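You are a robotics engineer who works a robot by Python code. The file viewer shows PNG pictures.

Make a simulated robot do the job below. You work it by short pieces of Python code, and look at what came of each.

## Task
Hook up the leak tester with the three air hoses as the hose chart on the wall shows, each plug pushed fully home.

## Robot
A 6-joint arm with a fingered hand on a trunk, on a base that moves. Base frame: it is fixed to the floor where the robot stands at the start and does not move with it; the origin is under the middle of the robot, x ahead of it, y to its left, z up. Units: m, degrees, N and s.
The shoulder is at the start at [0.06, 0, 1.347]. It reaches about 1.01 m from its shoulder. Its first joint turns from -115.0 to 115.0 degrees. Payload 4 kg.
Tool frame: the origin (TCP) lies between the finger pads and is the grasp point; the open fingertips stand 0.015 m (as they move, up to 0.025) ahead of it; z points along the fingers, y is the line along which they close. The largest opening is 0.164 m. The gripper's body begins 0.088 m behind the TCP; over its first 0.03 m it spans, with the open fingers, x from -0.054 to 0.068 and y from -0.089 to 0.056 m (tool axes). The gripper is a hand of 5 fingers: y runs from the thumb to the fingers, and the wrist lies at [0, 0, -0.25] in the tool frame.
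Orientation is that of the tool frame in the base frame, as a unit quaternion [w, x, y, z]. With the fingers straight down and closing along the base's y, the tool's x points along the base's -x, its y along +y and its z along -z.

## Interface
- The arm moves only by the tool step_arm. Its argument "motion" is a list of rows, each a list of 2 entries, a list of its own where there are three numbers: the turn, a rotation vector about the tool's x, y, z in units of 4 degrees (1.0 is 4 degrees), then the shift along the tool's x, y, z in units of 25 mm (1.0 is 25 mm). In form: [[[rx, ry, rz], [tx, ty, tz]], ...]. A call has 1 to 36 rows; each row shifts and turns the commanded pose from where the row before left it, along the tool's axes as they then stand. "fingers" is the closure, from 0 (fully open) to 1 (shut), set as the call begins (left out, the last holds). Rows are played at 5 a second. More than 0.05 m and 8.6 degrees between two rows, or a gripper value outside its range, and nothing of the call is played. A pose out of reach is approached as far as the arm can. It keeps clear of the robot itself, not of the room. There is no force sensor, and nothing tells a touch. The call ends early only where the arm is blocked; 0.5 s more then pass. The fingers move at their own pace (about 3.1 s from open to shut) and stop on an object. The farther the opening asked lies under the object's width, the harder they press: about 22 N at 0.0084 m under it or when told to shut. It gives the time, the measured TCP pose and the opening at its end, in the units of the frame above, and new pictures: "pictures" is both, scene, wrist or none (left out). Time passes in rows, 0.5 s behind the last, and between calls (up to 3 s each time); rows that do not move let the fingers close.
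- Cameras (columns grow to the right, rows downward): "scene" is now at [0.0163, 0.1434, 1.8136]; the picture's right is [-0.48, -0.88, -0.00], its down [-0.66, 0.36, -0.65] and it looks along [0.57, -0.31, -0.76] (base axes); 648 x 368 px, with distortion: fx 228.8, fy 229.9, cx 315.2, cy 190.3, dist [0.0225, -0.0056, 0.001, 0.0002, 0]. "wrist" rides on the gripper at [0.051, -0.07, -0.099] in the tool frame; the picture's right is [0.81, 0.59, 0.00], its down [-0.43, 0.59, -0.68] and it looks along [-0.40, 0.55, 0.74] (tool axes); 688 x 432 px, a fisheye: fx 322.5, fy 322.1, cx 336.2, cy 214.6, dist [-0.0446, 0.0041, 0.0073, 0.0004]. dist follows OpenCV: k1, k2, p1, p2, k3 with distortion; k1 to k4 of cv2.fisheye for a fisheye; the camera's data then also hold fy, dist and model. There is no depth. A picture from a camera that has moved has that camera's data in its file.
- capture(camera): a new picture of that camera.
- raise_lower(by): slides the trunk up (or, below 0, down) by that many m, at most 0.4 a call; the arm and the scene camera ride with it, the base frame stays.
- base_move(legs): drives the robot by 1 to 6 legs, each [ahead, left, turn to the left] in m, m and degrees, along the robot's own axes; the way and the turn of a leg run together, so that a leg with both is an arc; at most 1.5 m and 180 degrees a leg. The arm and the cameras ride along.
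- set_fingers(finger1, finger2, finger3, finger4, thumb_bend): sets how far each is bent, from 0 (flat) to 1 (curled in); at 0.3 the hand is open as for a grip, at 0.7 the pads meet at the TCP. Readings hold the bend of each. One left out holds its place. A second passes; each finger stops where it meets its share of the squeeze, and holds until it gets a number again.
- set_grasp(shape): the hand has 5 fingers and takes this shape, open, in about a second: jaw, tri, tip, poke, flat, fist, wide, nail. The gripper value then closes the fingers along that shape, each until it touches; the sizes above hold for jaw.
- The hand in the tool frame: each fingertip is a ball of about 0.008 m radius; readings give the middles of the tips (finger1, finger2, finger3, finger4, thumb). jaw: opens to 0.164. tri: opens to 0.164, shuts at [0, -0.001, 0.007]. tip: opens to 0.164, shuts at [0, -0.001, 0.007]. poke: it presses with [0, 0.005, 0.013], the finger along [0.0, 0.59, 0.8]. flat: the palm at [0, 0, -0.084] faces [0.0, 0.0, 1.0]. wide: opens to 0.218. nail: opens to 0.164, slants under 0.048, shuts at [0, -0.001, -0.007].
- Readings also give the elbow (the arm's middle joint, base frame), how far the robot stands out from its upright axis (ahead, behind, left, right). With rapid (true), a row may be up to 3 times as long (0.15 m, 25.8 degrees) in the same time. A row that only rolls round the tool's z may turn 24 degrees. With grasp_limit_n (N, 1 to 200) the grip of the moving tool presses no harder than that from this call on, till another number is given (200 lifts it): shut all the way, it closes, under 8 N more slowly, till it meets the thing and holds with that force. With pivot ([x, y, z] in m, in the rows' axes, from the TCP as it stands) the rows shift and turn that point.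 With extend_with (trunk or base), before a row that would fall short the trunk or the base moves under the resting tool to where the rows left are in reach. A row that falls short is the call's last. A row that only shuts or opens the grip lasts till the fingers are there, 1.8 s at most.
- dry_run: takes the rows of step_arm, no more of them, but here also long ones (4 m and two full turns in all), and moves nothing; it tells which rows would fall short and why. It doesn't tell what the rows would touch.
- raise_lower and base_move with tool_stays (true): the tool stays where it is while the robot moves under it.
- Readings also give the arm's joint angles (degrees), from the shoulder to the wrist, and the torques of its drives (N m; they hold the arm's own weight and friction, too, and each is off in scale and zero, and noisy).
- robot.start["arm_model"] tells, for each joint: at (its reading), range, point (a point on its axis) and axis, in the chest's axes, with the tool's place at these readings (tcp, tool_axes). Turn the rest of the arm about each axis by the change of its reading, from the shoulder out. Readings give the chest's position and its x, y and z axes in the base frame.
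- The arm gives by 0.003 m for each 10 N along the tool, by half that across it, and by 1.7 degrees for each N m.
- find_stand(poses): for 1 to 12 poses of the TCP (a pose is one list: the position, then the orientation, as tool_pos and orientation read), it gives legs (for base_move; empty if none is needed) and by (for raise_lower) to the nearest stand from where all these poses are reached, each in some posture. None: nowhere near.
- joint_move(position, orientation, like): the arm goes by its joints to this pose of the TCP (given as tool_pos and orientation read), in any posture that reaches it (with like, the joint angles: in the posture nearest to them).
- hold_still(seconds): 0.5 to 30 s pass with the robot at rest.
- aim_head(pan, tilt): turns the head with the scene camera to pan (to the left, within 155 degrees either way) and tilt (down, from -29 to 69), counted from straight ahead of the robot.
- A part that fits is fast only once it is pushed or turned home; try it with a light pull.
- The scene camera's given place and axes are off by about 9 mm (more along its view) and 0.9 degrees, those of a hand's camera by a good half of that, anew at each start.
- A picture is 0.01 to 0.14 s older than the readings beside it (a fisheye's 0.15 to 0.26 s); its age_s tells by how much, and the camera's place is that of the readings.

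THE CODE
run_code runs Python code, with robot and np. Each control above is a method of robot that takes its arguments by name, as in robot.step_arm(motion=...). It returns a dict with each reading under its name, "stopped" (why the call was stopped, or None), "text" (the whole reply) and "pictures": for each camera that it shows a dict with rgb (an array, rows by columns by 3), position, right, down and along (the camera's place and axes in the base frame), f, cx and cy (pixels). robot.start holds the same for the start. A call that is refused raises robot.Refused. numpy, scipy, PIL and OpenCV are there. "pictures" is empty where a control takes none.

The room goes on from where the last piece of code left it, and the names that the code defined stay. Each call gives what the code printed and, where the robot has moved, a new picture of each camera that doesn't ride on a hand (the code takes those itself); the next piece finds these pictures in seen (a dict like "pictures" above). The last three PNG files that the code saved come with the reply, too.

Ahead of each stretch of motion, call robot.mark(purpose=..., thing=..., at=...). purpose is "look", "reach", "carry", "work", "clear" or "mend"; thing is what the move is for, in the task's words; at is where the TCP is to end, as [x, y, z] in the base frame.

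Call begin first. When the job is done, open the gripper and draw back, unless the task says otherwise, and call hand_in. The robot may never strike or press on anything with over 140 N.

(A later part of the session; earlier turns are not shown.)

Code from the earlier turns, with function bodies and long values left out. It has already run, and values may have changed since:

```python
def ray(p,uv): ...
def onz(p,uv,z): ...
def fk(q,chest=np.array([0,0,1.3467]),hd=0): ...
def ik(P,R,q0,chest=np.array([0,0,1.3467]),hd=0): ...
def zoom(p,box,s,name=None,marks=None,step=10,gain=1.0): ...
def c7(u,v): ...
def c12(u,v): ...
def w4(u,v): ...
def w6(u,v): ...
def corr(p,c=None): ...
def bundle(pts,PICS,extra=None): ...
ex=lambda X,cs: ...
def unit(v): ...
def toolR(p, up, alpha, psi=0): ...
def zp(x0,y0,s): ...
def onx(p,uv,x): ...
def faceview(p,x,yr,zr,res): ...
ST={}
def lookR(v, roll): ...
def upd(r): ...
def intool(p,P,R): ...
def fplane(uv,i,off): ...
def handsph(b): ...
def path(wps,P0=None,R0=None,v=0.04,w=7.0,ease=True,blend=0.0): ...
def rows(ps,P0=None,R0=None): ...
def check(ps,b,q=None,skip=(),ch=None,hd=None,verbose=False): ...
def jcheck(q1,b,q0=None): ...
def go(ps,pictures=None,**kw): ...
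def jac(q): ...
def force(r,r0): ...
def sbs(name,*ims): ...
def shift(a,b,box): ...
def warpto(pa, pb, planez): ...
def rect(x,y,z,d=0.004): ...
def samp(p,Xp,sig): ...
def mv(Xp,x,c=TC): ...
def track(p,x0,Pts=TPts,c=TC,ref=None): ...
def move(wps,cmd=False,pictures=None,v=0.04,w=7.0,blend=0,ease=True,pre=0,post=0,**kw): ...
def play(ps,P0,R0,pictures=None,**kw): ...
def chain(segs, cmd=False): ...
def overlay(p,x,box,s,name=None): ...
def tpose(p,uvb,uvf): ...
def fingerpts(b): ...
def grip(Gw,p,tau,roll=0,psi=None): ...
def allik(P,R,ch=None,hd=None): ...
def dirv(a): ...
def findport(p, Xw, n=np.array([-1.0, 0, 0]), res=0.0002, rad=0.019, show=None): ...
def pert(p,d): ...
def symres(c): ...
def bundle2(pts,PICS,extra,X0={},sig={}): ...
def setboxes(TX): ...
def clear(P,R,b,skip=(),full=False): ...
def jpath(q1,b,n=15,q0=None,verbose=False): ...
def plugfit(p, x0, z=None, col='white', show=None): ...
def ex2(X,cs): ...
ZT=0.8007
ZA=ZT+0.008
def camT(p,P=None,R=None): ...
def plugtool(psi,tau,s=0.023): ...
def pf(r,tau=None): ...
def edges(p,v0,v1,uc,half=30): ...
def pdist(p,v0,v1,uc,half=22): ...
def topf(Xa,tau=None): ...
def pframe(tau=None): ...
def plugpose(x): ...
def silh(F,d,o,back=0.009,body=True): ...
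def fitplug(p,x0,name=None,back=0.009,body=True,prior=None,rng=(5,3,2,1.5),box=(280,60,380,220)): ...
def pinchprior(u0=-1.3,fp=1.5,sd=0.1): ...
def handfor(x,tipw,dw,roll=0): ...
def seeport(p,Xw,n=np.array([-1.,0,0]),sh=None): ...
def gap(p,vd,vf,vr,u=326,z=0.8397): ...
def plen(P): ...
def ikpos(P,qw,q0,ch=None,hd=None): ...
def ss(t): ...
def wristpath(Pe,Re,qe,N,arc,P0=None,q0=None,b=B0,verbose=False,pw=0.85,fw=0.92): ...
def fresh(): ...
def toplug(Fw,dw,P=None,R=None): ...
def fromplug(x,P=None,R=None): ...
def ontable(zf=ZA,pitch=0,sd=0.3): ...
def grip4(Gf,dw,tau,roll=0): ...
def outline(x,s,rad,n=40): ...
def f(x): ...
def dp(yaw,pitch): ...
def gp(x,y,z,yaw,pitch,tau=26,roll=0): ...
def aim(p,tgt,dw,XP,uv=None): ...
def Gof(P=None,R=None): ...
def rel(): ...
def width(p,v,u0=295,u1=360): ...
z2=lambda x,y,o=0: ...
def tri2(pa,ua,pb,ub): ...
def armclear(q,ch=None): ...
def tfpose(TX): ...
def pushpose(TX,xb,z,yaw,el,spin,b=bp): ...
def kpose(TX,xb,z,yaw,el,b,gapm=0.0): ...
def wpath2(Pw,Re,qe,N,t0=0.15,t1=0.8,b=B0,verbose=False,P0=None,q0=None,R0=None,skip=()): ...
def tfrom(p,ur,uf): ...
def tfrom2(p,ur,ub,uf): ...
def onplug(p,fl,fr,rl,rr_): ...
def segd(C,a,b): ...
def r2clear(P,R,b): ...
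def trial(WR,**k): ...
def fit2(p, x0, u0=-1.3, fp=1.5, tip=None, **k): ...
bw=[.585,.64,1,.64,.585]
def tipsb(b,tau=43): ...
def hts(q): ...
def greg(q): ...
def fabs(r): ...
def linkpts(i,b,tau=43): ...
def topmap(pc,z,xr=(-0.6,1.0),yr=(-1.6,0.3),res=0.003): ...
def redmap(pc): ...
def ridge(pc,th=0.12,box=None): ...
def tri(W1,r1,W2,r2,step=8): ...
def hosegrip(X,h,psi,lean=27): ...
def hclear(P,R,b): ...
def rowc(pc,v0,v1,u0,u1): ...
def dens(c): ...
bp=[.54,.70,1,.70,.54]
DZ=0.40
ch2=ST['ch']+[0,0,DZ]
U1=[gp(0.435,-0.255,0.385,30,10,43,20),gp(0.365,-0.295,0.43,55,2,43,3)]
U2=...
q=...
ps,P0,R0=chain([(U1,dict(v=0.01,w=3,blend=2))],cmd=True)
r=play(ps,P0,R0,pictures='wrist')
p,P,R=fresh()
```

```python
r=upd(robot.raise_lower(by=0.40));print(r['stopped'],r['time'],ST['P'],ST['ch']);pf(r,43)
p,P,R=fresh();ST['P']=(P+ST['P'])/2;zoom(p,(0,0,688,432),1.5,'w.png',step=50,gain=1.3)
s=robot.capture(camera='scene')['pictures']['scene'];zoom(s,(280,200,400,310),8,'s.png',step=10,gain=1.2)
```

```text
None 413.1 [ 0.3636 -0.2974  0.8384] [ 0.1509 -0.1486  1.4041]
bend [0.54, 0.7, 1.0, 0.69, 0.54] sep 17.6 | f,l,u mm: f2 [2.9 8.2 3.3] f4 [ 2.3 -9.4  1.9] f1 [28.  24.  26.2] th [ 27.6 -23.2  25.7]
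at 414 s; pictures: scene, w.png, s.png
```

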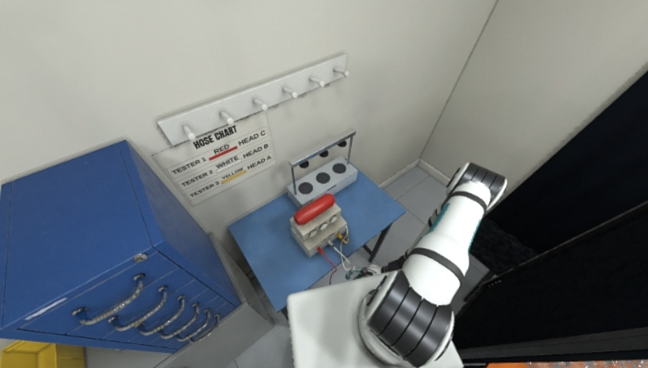

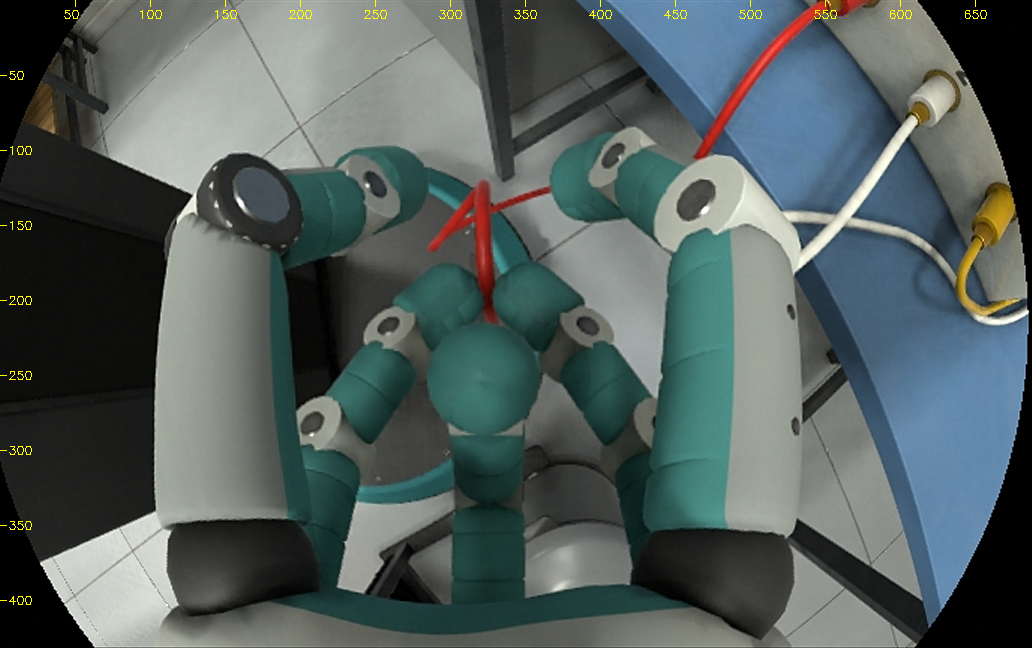

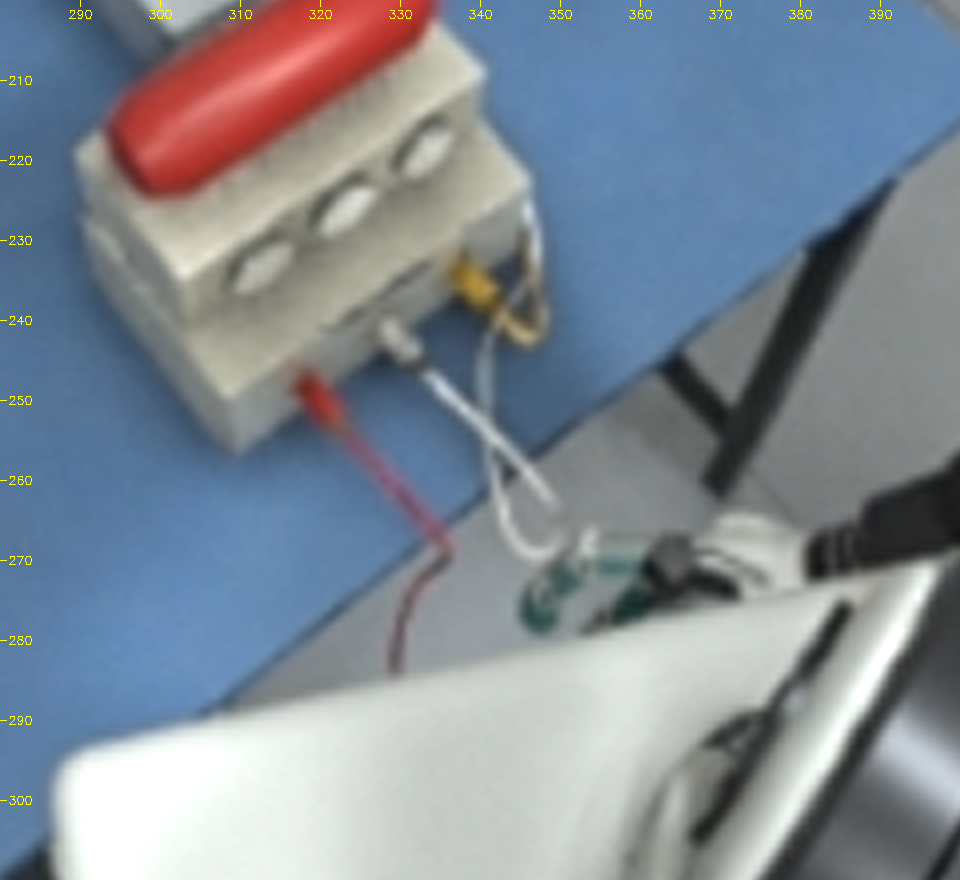

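```python
ps,P0,R0=chain([(U2[:4],dict(v=0.018,w=3,blend=3))]);check(ps,bp);t=robot.dry_run(motion=rows(ps,P0,R0))['text'];print(t[:60])
if t.startswith('every'):
    r=play(ps,P0,R0,pictures='wrist');pf(r,43);print(fabs(r))
    p,P,R=fresh();ST['P']=(P+ST['P'])/2;zoom(p,(0,0,688,432),1.5,'w.png',step=50,gain=1.2)
    s=robot.capture(camera='scene')['pictures']['scene'];zoom(s,(280,180,420,310),7,'s.png',step=10,gain=1.2)
```

```text
n 26 ikerr 0.0 dq 4 qend [ 31.   4.   0. 138.  38.  63.   1.] clear (0.0577, 'wloop', 'f2', 0)
every row is in reach
fingertips at the last pose, as now be
t 423.4 stop None P [ 0.472  -0.321   1.2578] err mm [ 2.1 -0.9 -0.7] deg [ 0.2  0.2 -0.3] q [ 30.4   4.5   0.  138.   37.8  63.2   1.5] 
   tq [0.74, -11.49, -0.3, -6.64, 0.43, 0.86, -0.16] bend [0.54, 0.7, 1.0, 0.69, 0.54] w 0.0326
bend [0.54, 0.7, 1.0, 0.69, 0.54] sep 17.6 | f,l,u mm: f2 [2.9 8.2 3.3] f4 [ 2.3 -9.4  1.9] f1 [28.  24.  26.2] th [ 27.6 -23.2  25.7]
[-1.5 -0.4  1.7]
at 424 s; pictures: scene, w.png, s.png
```

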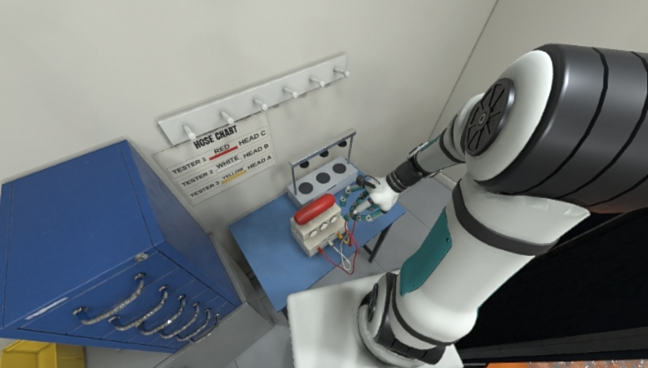

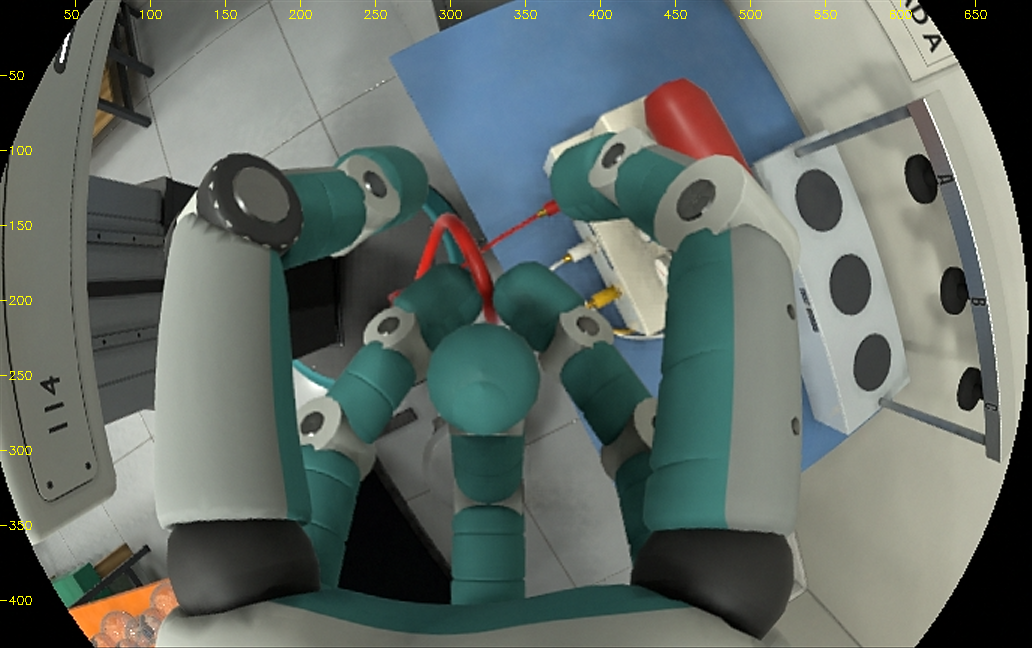

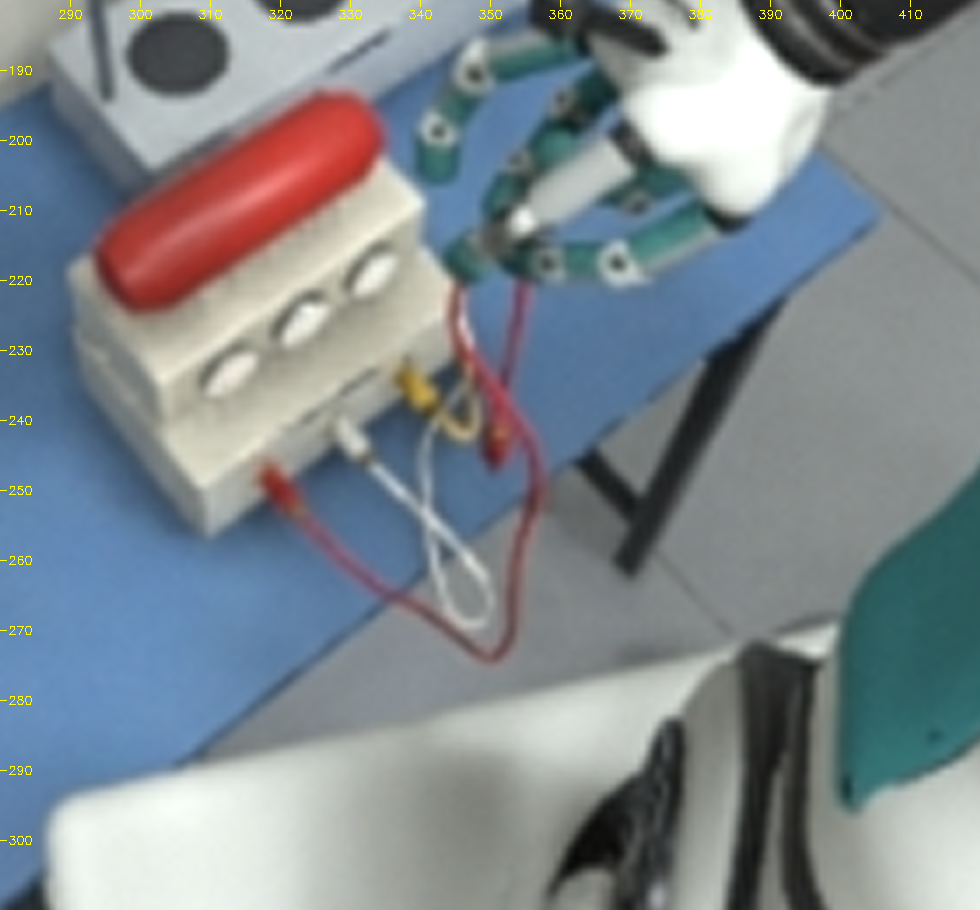

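```python
S=[robot.capture(camera='scene')['pictures']['scene'] for _ in range(5)];s=dict(S[0]);s['rgb']=np.mean([np.asarray(x['rgb'],float) for x in S],0);sc=corr(s);G=Gof();print(G)
zoom(s,(335,212,370,280),14,'s.png',step=5,gain=1.2)
for u in[(355,221),(353,232),(351,241),(350.3,246.7)]:
    o,d=ray(sc,u);t=((G-o)[:2]@d[:2])/(d[:2]@d[:2]);print(u,(o+t*d).round(3),[onz(sc,u,z).round(3).tolist() for z in(1.1,1.0,0.95)])
print([onz(sc,(350,274),z).round(3).tolist() for z in(0.8,0.85,0.9)])
```

```text
[ 0.4709 -0.3208  1.2498]
(355, 221) [ 0.463 -0.326  1.202] [[0.497, -0.376, 1.1], [0.531, -0.425, 1.0], [0.548, -0.45, 0.95]]
(353, 232) [ 0.461 -0.328  1.125] [[0.468, -0.339, 1.1], [0.498, -0.383, 1.0], [0.513, -0.405, 0.95]]
(351, 241) [ 0.46  -0.328  1.053] [[0.447, -0.309, 1.1], [0.474, -0.35, 1.0], [0.487, -0.37, 0.95]]
(350.3, 246.7) [ 0.457 -0.33   1.003] [[0.432, -0.293, 1.1], [0.458, -0.331, 1.0], [0.47, -0.35, 0.95]]
[[0.413, -0.318, 0.8], [0.405, -0.303, 0.85], [0.397, -0.288, 0.9]]
at 428 s; pictures: s.png
```

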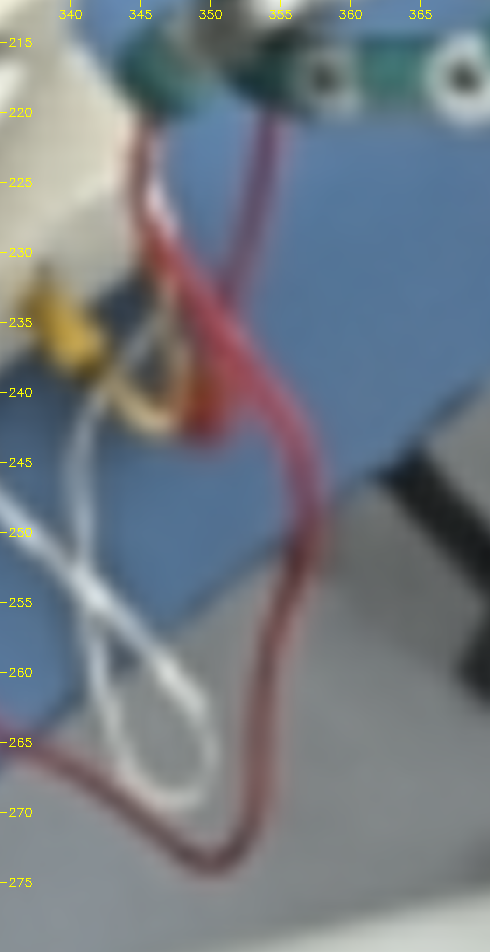

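```python
LA=[gp(0.52,-0.46,1.265,60,-21,43),gp(0.63,-0.58,1.20,62,-33,43),gp(0.735,-0.60,1.125,64,-38,43),gp(0.745,-0.595,1.10,65,-38,43)]
LB=[gp(0.74,-0.60,1.07,65,-38,43),gp(0.66,-0.65,1.025,68,-38,43),gp(0.575,-0.70,0.94,72,-38,43),gp(0.54,-0.67,0.86,80,-35,43),gp(0.54,-0.64,0.825,85,-33,43)]
ps,P0,R0=chain([(LA,dict(v=0.016,w=3,blend=4))]);q1=check(ps,bp);ps2=path(LB,*ps[-1],v=0.016,w=3,blend=3);check(ps2,bp,q=q1)
t=robot.dry_run(motion=rows((ps+ps2)[1::2],P0,R0))['text'];print(t[:200])
if t.startswith('every'):
    robot.mark(purpose='mend',thing='lay the free red plug on the table near head C',at=[float(x) for x in LB[-1][0]])
    r=play(ps,P0,R0,pictures='wrist');pf(r,43);print(fabs(r))
    p,P,R=fresh();ST['P']=(P+ST['P'])/2;zoom(p,(0,0,688,432),1.5,'w.png',step=50,gain=1.2)
    s=robot.capture(camera='scene')['pictures']['scene'];zoom(s,(280,150,420,290),7,'s.png',step=10,gain=1.2)
```

```text
n 31 ikerr 0.0 dq 3 qend [14. 61.  0. 61.  6. 59. 37.] clear (0.0411, 'bar', 'f1', 30)
n 27 ikerr 0.0 dq 2 qend [32. 85.  0. 63.  9. 41. -5.] clear (0.0189, 'table', 'f2', 26)
every row is in reach
fingertips at the last pose, as now bent (base frame): [[0.569, -0.605, 0.833], [0.55, -0.638, 0.828], [0.542, -0.625, 0.883], [0.532, -0.637, 0.827], [0.521, -0.602, 0.833]]
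t 438.2 stop None P [ 0.746  -0.5907  1.1092] err mm [-0.9  0.2  2. ] deg [-0.2 -0.1 -0.1] q [14.2 60.   0.  63.   5.7 58.1 36.6] 
   tq [0.44, -28.8, -0.32, -9.09, 0.2, 0.07, -0.22] bend [0.54, 0.7, 1.0, 0.69, 0.54] w 0.0326
bend [0.54, 0.7, 1.0, 0.69, 0.54] sep 17.6 | f,l,u mm: f2 [2.9 8.2 3.3] f4 [ 2.3 -9.4  1.9] f1 [28.  24.  26.2] th [ 27.6 -23.2  25.7]
[-0.5  0.3  0.2]
at 439 s; pictures: scene, w.png, s.png
```

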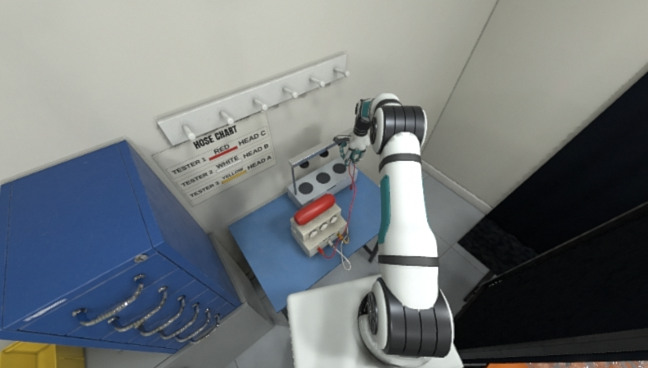

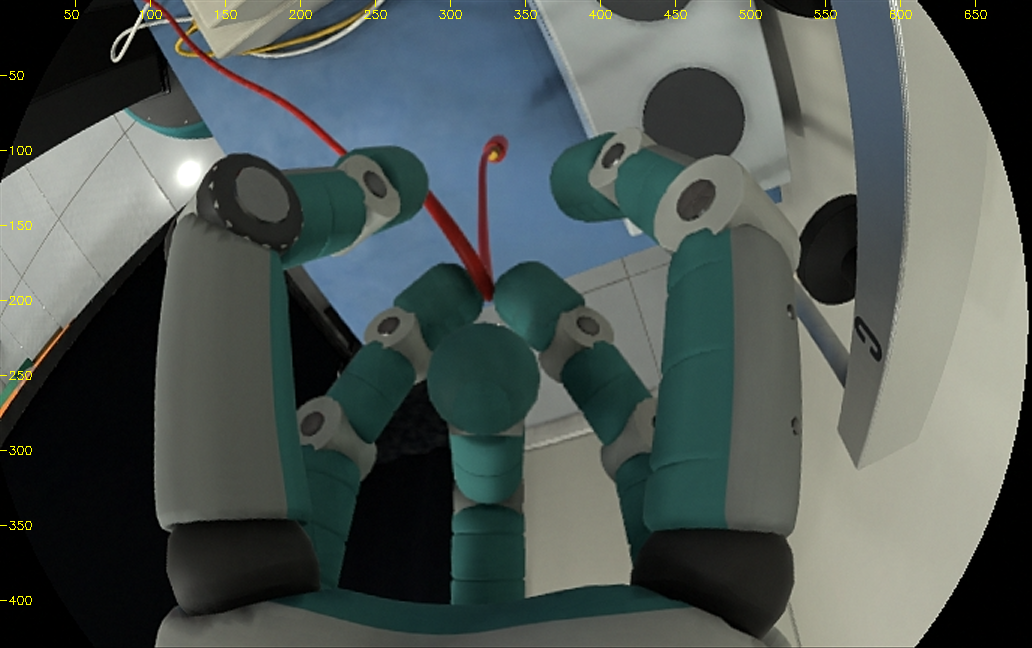

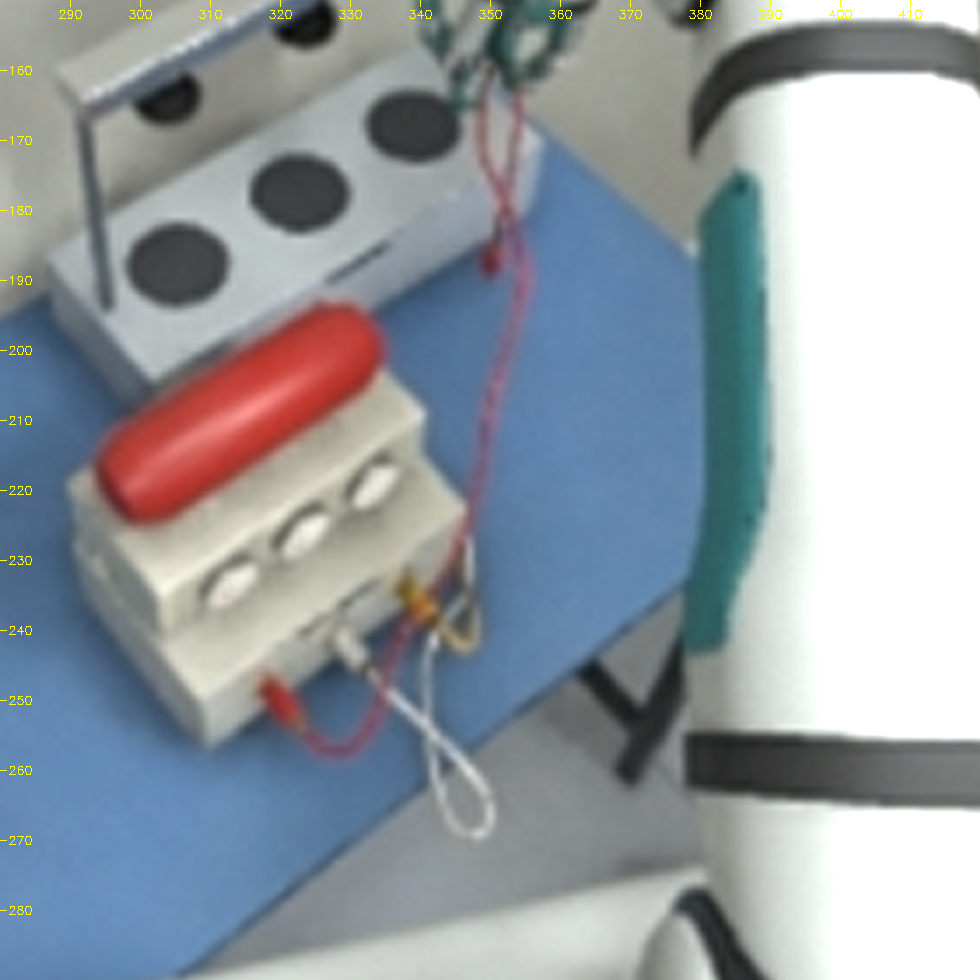

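```python
p,P,R=fresh();s=robot.capture(camera='scene')['pictures']['scene'];sc=corr(s);W=camT(p)
m=redmap(p)[85:115,315:350];yy,xx=np.where(m>0.6*m.max());uw=(315+xx.mean(),85+yy.mean());m=redmap(s)[183:192,346:352];yy,xx=np.where(m>0.7*m.max());us=(346+xx.mean(),183+yy.mean())
o,d=ray(W,uw);o2,d2=ray(sc,us);t=np.linalg.lstsq(np.c_[d,-d2],o2-o,rcond=None)[0];Xb=o+d*t[0];print(uw,us,Xb,o2+d2*t[1])
ztouch=Gof()[2]-(Xb[2]-0.044-ZT);print('grasp height at touch',ztouch)
dz=float(np.clip(ztouch-1.07,-0.02,0.02))
LB=[gp(0.742,-0.597,1.066+dz,65,-38,43),gp(0.665,-0.648,1.02+dz,68,-38,43),gp(0.585,-0.695,0.935+dz,72,-38,43),gp(0.555,-0.69,0.885,77,-36,43)]
ps,P0,R0=chain([(LB,dict(v=0.012,w=3,blend=2))],cmd=True);check(ps,bp)
r=play(ps,P0,R0,pictures='wrist');pf(r,43)
p,P,R=fresh();ST['P']=(P+ST['P'])/2;zoom(p,(0,0,688,432),1.5,'w.png',step=50,gain=1.2)
s=robot.capture(camera='scene')['pictures']['scene'];zoom(s,(280,150,420,290),7,'s.png',step=10,gain=1.2)
```

```text
(np.float64(334.02150537634407), np.float64(96.00537634408602)) (np.float64(351.0), np.float64(187.5)) [ 0.7383 -0.6148  0.874 ] [ 0.7394 -0.6127  0.8732]
grasp height at touch 1.072261946218981
n 28 ikerr 0.0 dq 2 qend [33. 80.  0. 61.  7. 45.  4.] clear (0.04, 'bar', 'f1', 0)
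t 448.9 stop None P [ 0.5569 -0.6871  0.8953] err mm [ 0.9 -1.2  2.9] deg [-0.2 -0.1  0.5] q [32.4 79.1  0.  61.6  7.1 44.1  3.7] 
   tq [0.81, -27.61, -0.34, -7.52, 0.14, 0.29, -0.13] bend [0.54, 0.7, 1.0, 0.69, 0.54] w 0.0326
bend [0.54, 0.7, 1.0, 0.69, 0.54] sep 17.6 | f,l,u mm: f2 [2.9 8.2 3.3] f4 [ 2.3 -9.4  1.9] f1 [28.  24.  26.2] th [ 27.6 -23.2  25.7]
at 449 s; pictures: scene, w.png, s.png
```

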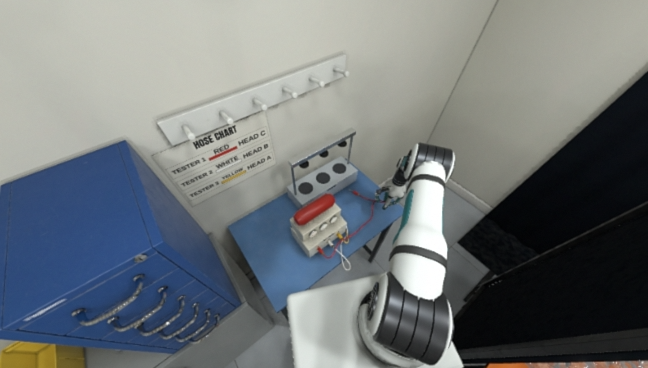

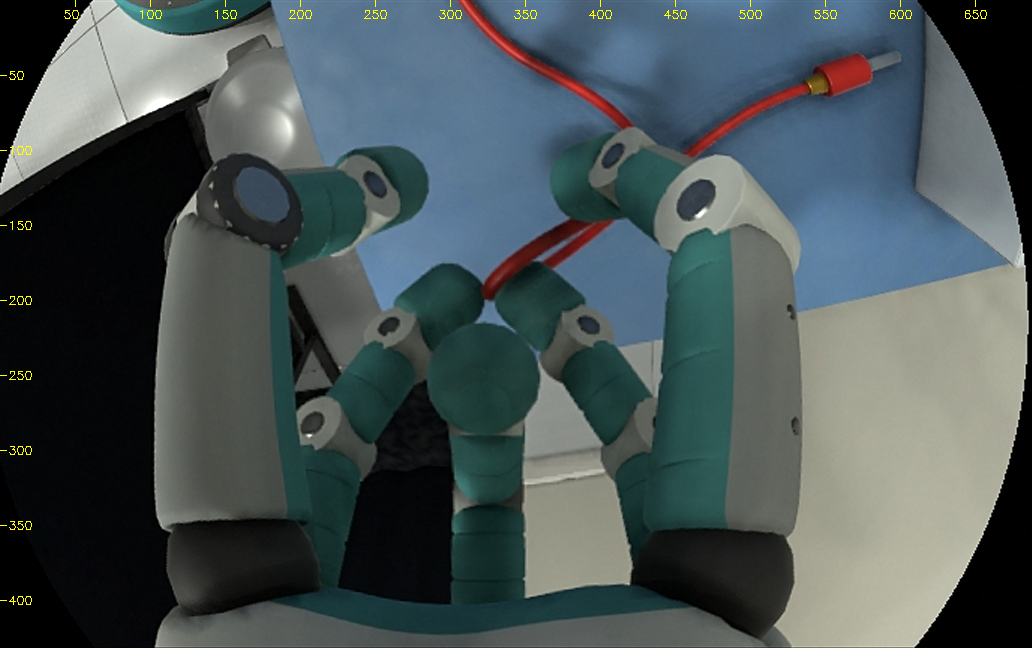

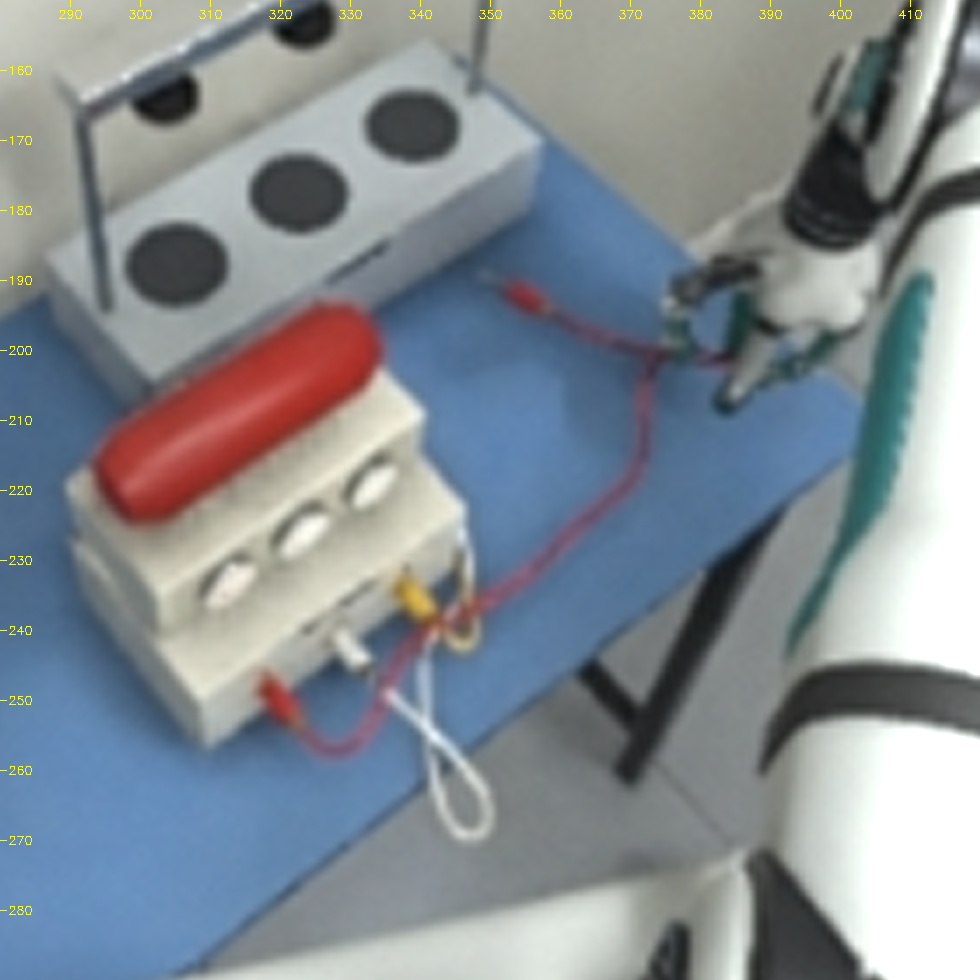

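```python
W=camT(p);print([onz(W,u,ZA).round(3) for u in[(600,38),(578,44),(548,54),(537,58)]])
LC=[gp(0.54,-0.685,0.85,80,-35,43),gp(0.535,-0.68,0.818,82,-35,43)]
ps,P0,R0=chain([(LC,dict(v=0.009,w=3,blend=1))],cmd=True);check(ps,[.54,.63,1,.63,.54])
r=play(ps,P0,R0)
robot.mark(purpose='clear',thing='red hose laid on the table',at=[0.54,-0.68,0.87])
r=upd(robot.set_fingers(finger1=0.585,finger2=0.635,finger4=0.635,thumb_bend=0.585));pf(r,43)
p,P,R=fresh();ST['P']=(P+ST['P'])/2;zoom(p,(0,0,688,432),1.5,'w.png',step=50,gain=1.2)
s=robot.capture(camera='scene')['pictures']['scene'];zoom(s,(280,150,420,290),7,'s.png',step=10,gain=1.2)
```

```text
[array([ 0.775, -0.636,  0.809]), array([ 0.75 , -0.642,  0.809]), array([ 0.719, -0.651,  0.809]), array([ 0.709, -0.654,  0.809])]
n 9 ikerr 0.0 dq 1 qend [34. 89.  0. 55.  7. 43. -2.] clear (0.0086, 'table', 'f2', 8)
t 451.8 stop None P [ 0.5362 -0.6779  0.8282] err mm [ 0.6 -2.   2.8] deg [-0.1  0.1  0.2] q [33.5 88.2  0.  54.9  7.2 43.2 -2.5] 
   tq [-0.33, -28.44, -0.27, -6.67, 0.2, 0.16, -0.12] bend [0.54, 0.7, 1.0, 0.69, 0.54] w 0.0326
bend [0.58, 0.64, 1.0, 0.64, 0.58] sep 38.2 | f,l,u mm: f2 [-1.9 18.8 -0.7] f4 [ -2.1 -19.4  -1.8] f1 [23.4 18.8 21.5] th [ 23.2 -18.5  20.2]
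at 453 s; pictures: scene, w.png, s.png
```

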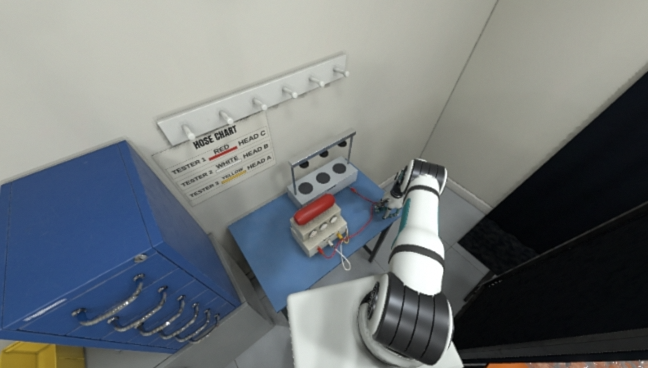

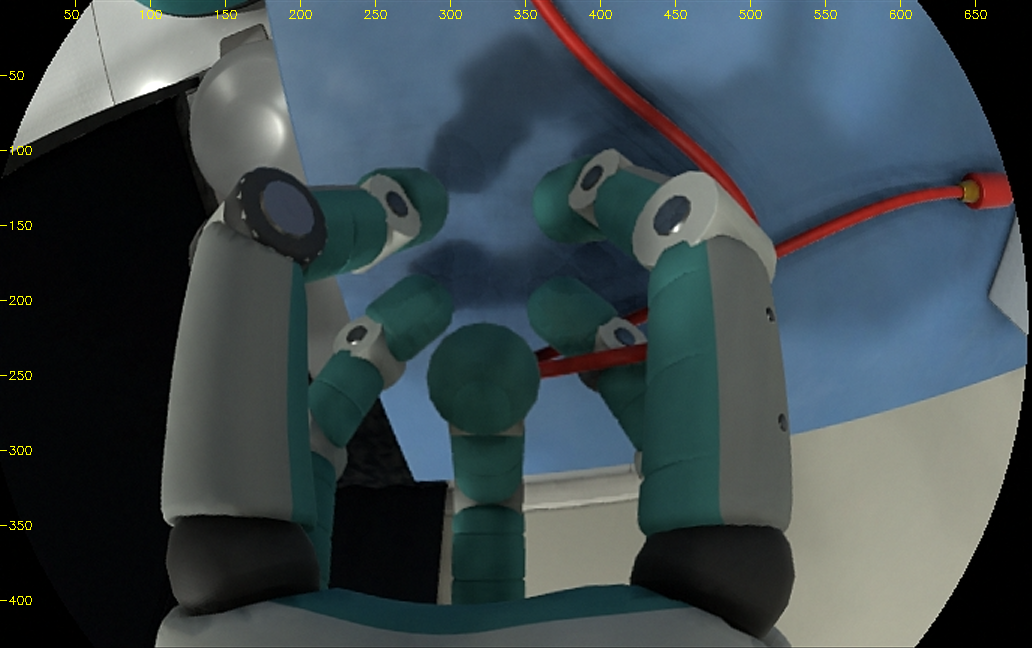

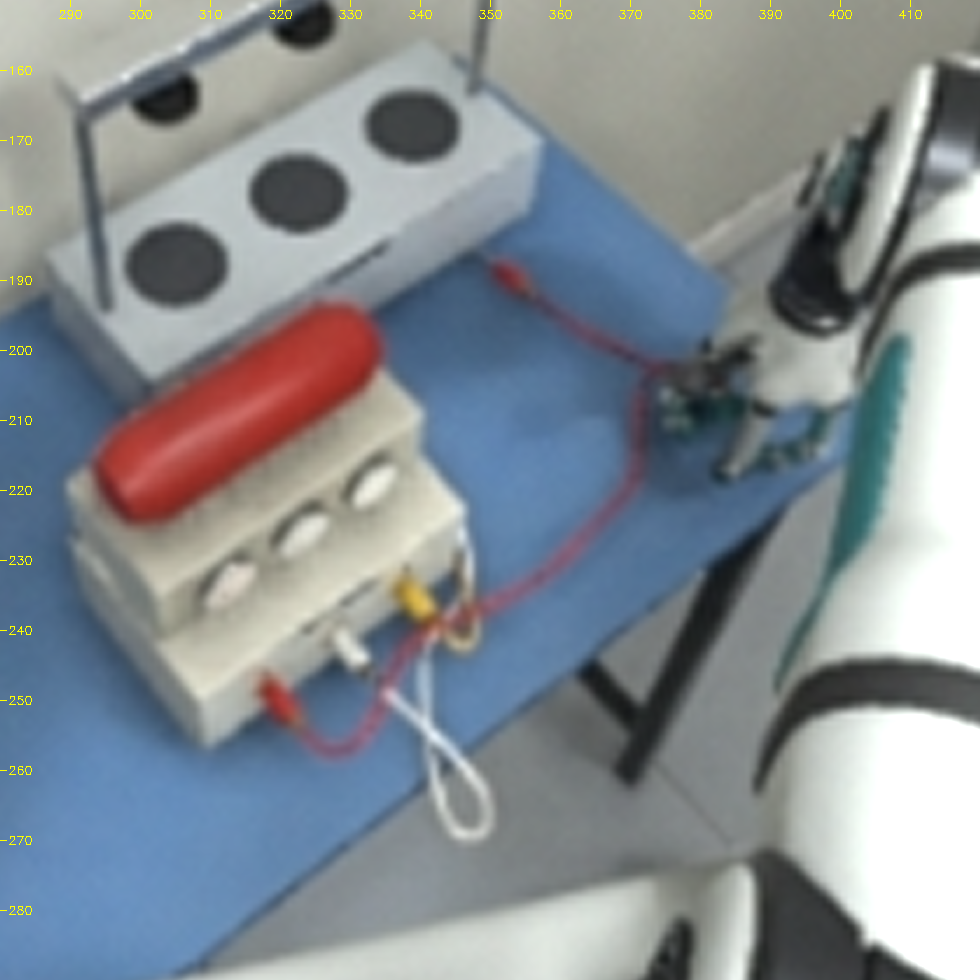

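```python
r=upd(robot.set_fingers(finger2=0.52))
E1=[gp(0.543,-0.684,0.85,80,-37,43),gp(0.555,-0.685,0.90,72,-35,43)]
ps,P0,R0=chain([(E1,dict(v=0.012,w=3,blend=1))]);check(ps,[.585,.52,1,.64,.585])
r=play(ps,P0,R0,pictures='wrist');pf(r,43)
p,P,R=fresh();ST['P']=(P+ST['P'])/2;zoom(p,(0,0,688,432),1.5,'w.png',step=50,gain=1.2)
s=robot.capture(camera='scene')['pictures']['scene'];zoom(s,(280,150,420,290),7,'s.png',step=10,gain=1.2)
```

```text
n 8 ikerr 0.0 dq 2 qend [33. 77.  0. 64.  9. 44.  8.] clear (0.0162, 'table', 'f2', 0)
t 456.6 stop None P [ 0.5573 -0.6803  0.906 ] err mm [ 1.   0.8 -1.4] deg [ 0.1 -0.1 -0.1] q [32.5 76.9  0.  64.3  9.3 44.1  7.5] 
   tq [0.07, -27.72, -0.32, -7.55, 0.13, 0.3, -0.22] bend [0.58, 0.52, 1.0, 0.63, 0.58] w 0.0236
bend [0.58, 0.52, 1.0, 0.63, 0.58] sep 63.9 | f,l,u mm: f2 [-6.4 42.4 -5.7] f4 [ -1.9 -21.1   0.3] f1 [23.4 18.8 21.5] th [ 23.5 -19.2  22.2]
at 457 s; pictures: scene, w.png, s.png
```

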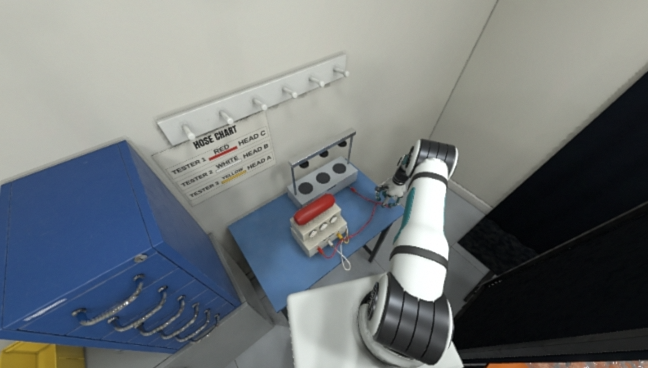

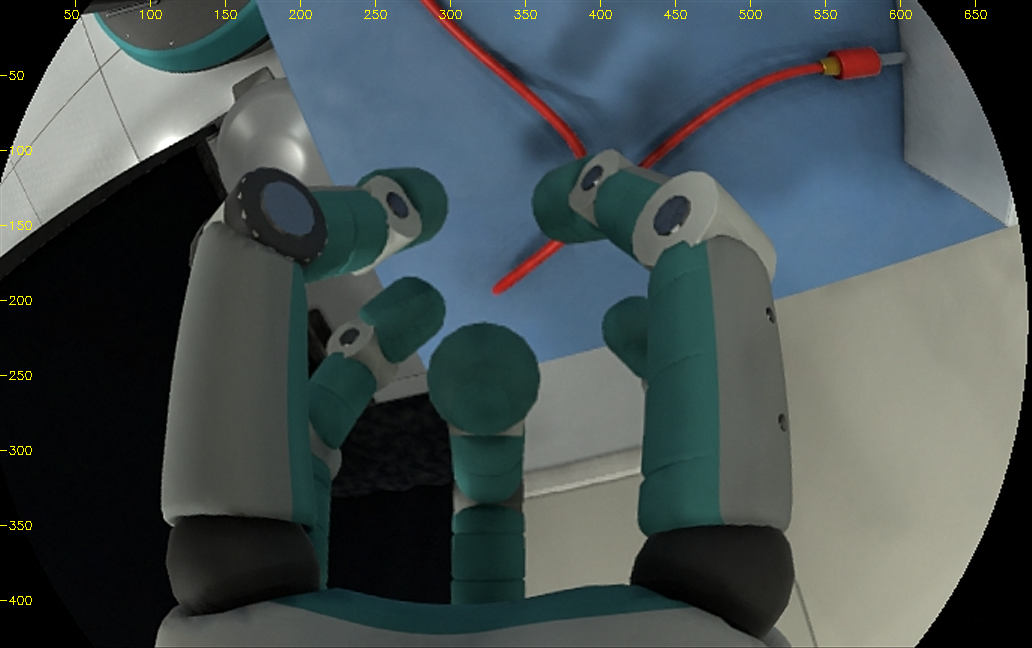

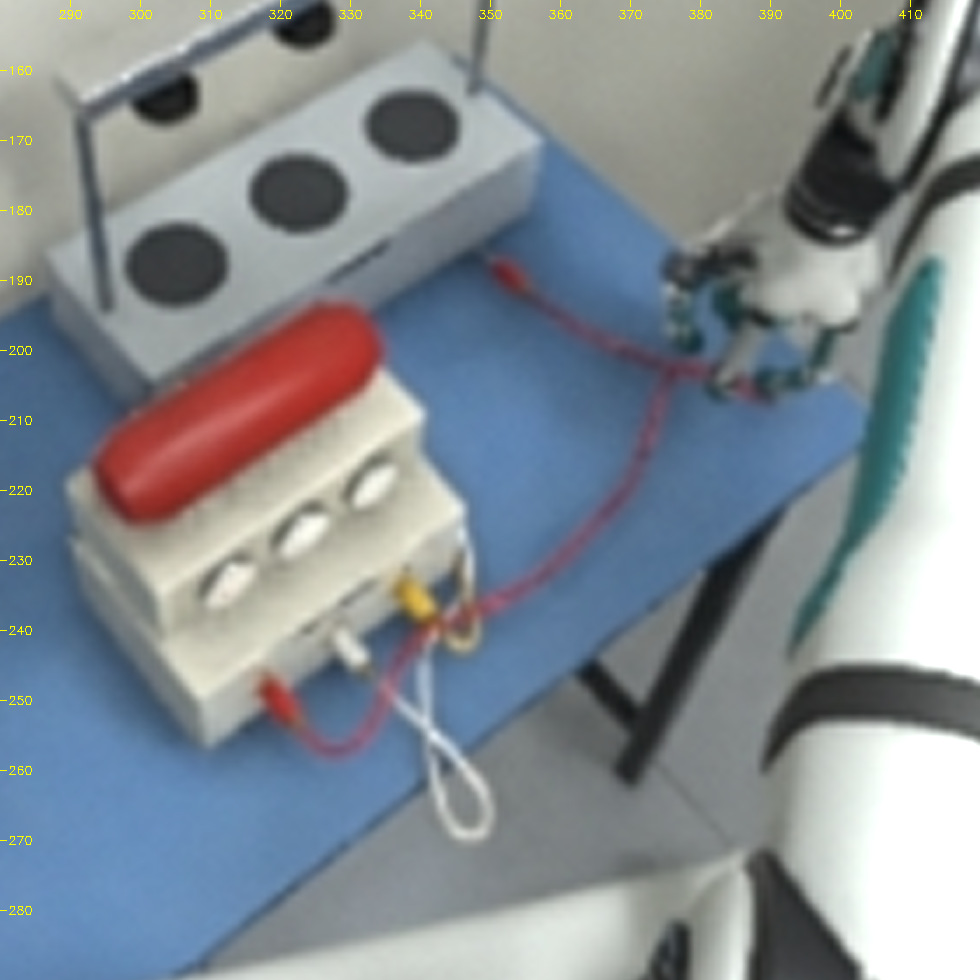

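```python
W=camT(p);a,b,c=[onz(W,u,ZA) for u in[(602,38),(586,40),(556,43.5)]];print(a,b,c)
sc=corr(s);print([onz(sc,u,ZA).round(4) for u in[(350.7,187.8),(354.5,190.8),(358,193.5)]])
Gh=np.array([0.746,-0.646,0.835]);Ph,Rh=grip(Gh,dirv(8),43)
H1=[gp(0.66,-0.665,0.925,35,-14,43),(Ph+[0,0,0.08],Rh)]
ps,P0,R0=chain([(H1,dict(v=0.025,w=6,blend=2))]);check(ps,[.585,.52,1,.64,.585]);t=robot.dry_run(motion=rows(ps,P0,R0))['text'];print(t[:200]);print(clear(Ph,Rh,bw,full=True),clear(Ph-[-0.005,0,0.025],Rh,bw,full=True))
if t.startswith('every'):
    robot.mark(purpose='reach',thing='free plug of the red hose',at=[float(x) for x in Ph])
    r=play(ps,P0,R0,grasp_limit_n=12)
    r=upd(robot.set_fingers(finger2=0.64,finger4=0.64))
    r=upd(robot.raise_lower(by=-0.08));print(r['stopped'],ST['P'],ST['ch'],ST['q']);pf(r,43)
    p,P,R=fresh();print(P-ST['P']);ST['P']=(P+ST['P'])/2;zoom(p,(0,0,688,432),1.5,'w.png',step=50);zoom(p,(270,60,390,230),6,'z.png',step=10,gain=1.3)
```

```text
[ 0.7975 -0.6514  0.8087] [ 0.7768 -0.6526  0.8087] [ 0.7424 -0.6538  0.8087]
[array([ 0.7707, -0.65  ,  0.8087]), array([ 0.7414, -0.6525,  0.8087]), array([ 0.7153, -0.6551,  0.8087])]
n 14 ikerr 0.0 dq 8 qend [28. 82.  0. 63. 76. 38. 18.] clear (0.0477, 'hbase', 'f1', 13)
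every row is in reach
fingertips at the last pose, as now bent (base frame): [[0.771, -0.661, 0.936], [0.745, -0.688, 0.909], [0.728, -0.647, 0.971], [0.741, -0.625, 0.914], [0.766, -0.623, 0.936]]
{'table': (0.025, 'f2'), 'hbase': (0.022, 'f1')} {'table': (0.0, 'f2'), 'hbase': (0.017, 'f1')}
t 459.9 stop None P [ 0.7455 -0.6459  0.9229] err mm [ 0.4  0.2 -0.6] deg [-0.2  0.   0.2] q [28.  81.8  0.  63.1 75.8 38.1 18.4] 
   tq [0.57, -28.93, -0.23, -7.12, 0.58, 0.66, -0.23] bend [0.58, 0.52, 1.0, 0.63, 0.58] w 0.0236
None [ 0.746  -0.6458  0.8422] [ 0.1518 -0.1493  1.3238] [28.  81.7  0.  63.4 76.  38.1 18.2]
bend [0.58, 0.64, 1.0, 0.64, 0.58] sep 37.0 | f,l,u mm: f2 [-0.3 18.8 -0.7] f4 [ -0.3 -18.3  -1. ] f1 [23.4 18.8 21.5] th [ 23.4 -18.8  21.5]
[-0.0013  0.0012  0.0011]
at 463 s; pictures: scene, w.png, z.png
```

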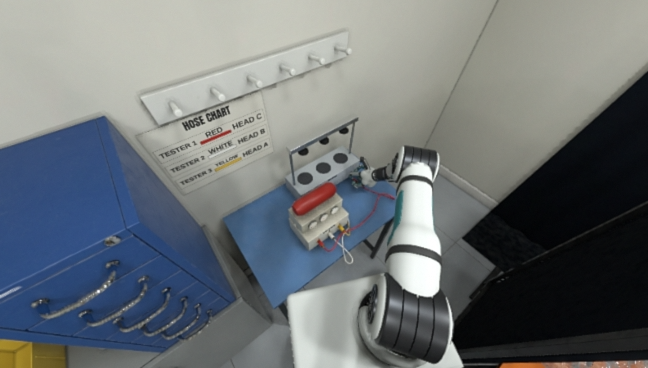

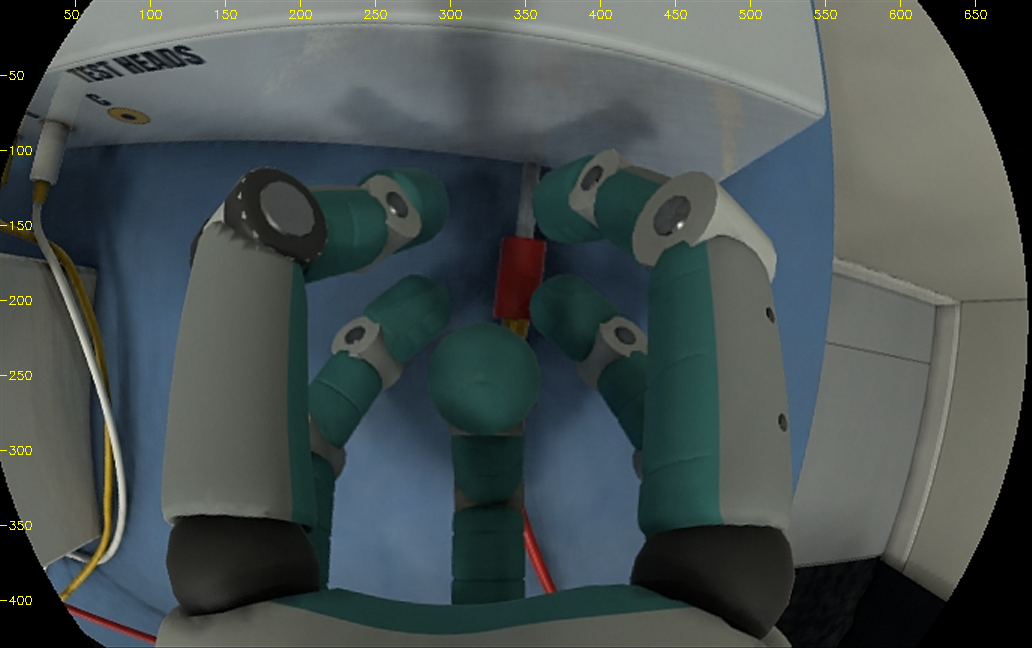

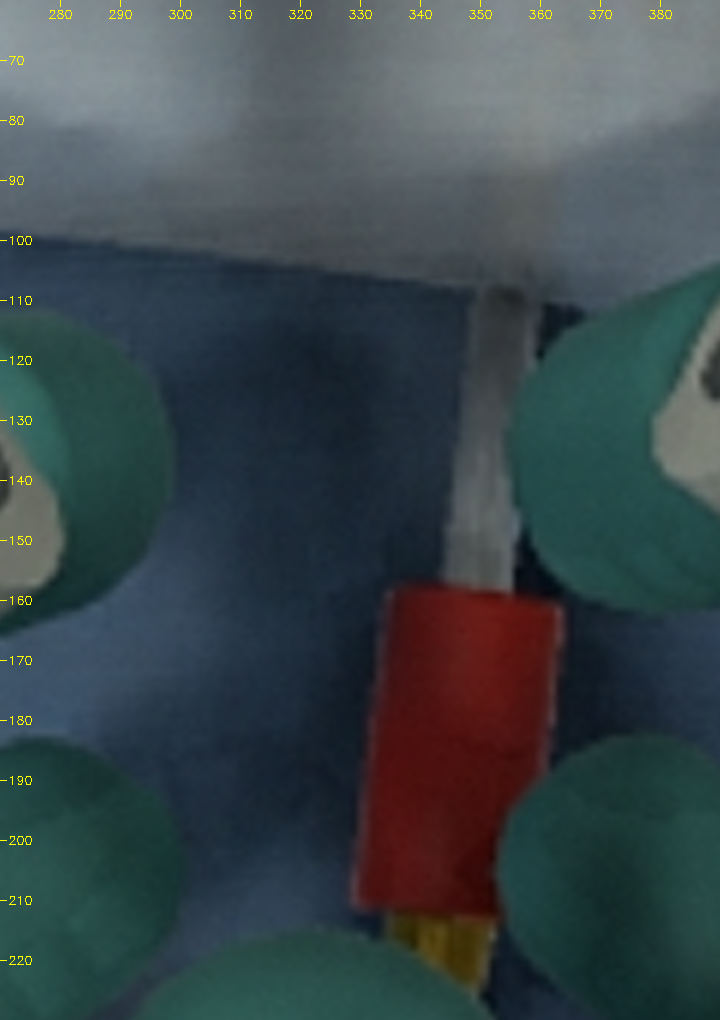

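```python
Fw,dd=onplug(p,(333.8,158),(364.2,161),(328.5,211),(358.8,213.7))
W=camT(p);print('face',[onz(W,u,ZT).round(4) for u in[(280,99.5),(330,105.5),(365,110.7)]],'C',onz(W,(85.5,77.5),0.8397))
Pg,Rg=grip(Fw-0.018*dd+[0,0,0.001],dd,43);Pm,Rm=grip(Fw-0.018*dd+[0,0,0.016],dd,43);print(clear(Pg,Rg,bw,full=True),ik(Pg,Rg,ST['q'],ST['ch'],ST['hd']))
robot.mark(purpose='reach',thing='free plug of the red hose',at=[float(x) for x in Pg])
r=move([(Pm,Rm),(Pg,Rg)],v=0.005,w=3,post=1,pictures='wrist');pf(r,43)
p,P,R=fresh();print(P-ST['P']);ST['P']=(P+ST['P'])/2
print(np.round(toplug(Fw,dd),1));x,_=fitplug(p,toplug(Fw,dd),'z.png',prior=ontable(),box=(280,80,380,235))
```

```text
front [ 0.7717 -0.6529  0.8087] dir 2.6 w 16.2
face [array([ 0.8031, -0.6086,  0.8007]), array([ 0.803 , -0.638 ,  0.8007]), array([ 0.803 , -0.6582,  0.8007])] C [ 0.8024 -0.4863  0.8397]
{'table': (-0.0003, 'f2'), 'hbase': (0.0158, 'f1')} (array([27.108 , 85.6995,  0.    , 59.7807, 80.6681, 34.4436, 19.1293]), np.float64(3.6706413082131366e-13))
t 464.3 stop None P [ 0.7521 -0.6537  0.8178] err mm [-0.7  0.1 -0.4] deg [-0.2 -0.2 -0. ] q [27.  85.3  0.  60.5 81.7 34.2 18.1] 
   tq [0.11, -28.27, -0.44, -7.75, 0.36, 0.58, -0.11] bend [0.58, 0.64, 1.0, 0.64, 0.58] w 0.0235
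bend [0.58, 0.64, 1.0, 0.64, 0.58] sep 37.0 | f,l,u mm: f2 [-0.3 18.8 -0.7] f4 [ -0.3 -18.3  -1. ] f1 [23.4 18.8 21.5] th [ 23.4 -18.8  21.5]
[0.0011 0.     0.001 ]
[18.1  0.  -1.2 -0.  -0.2]
plug f,l,u,yaw,pitch [17.5  0.4 -1.2  0.3  5.6] sd [0.1 0.  0.3 0.2 1. ] tip [47.3  0.6  1.7] rms 1.0
at 464 s; pictures: scene, z.png
```

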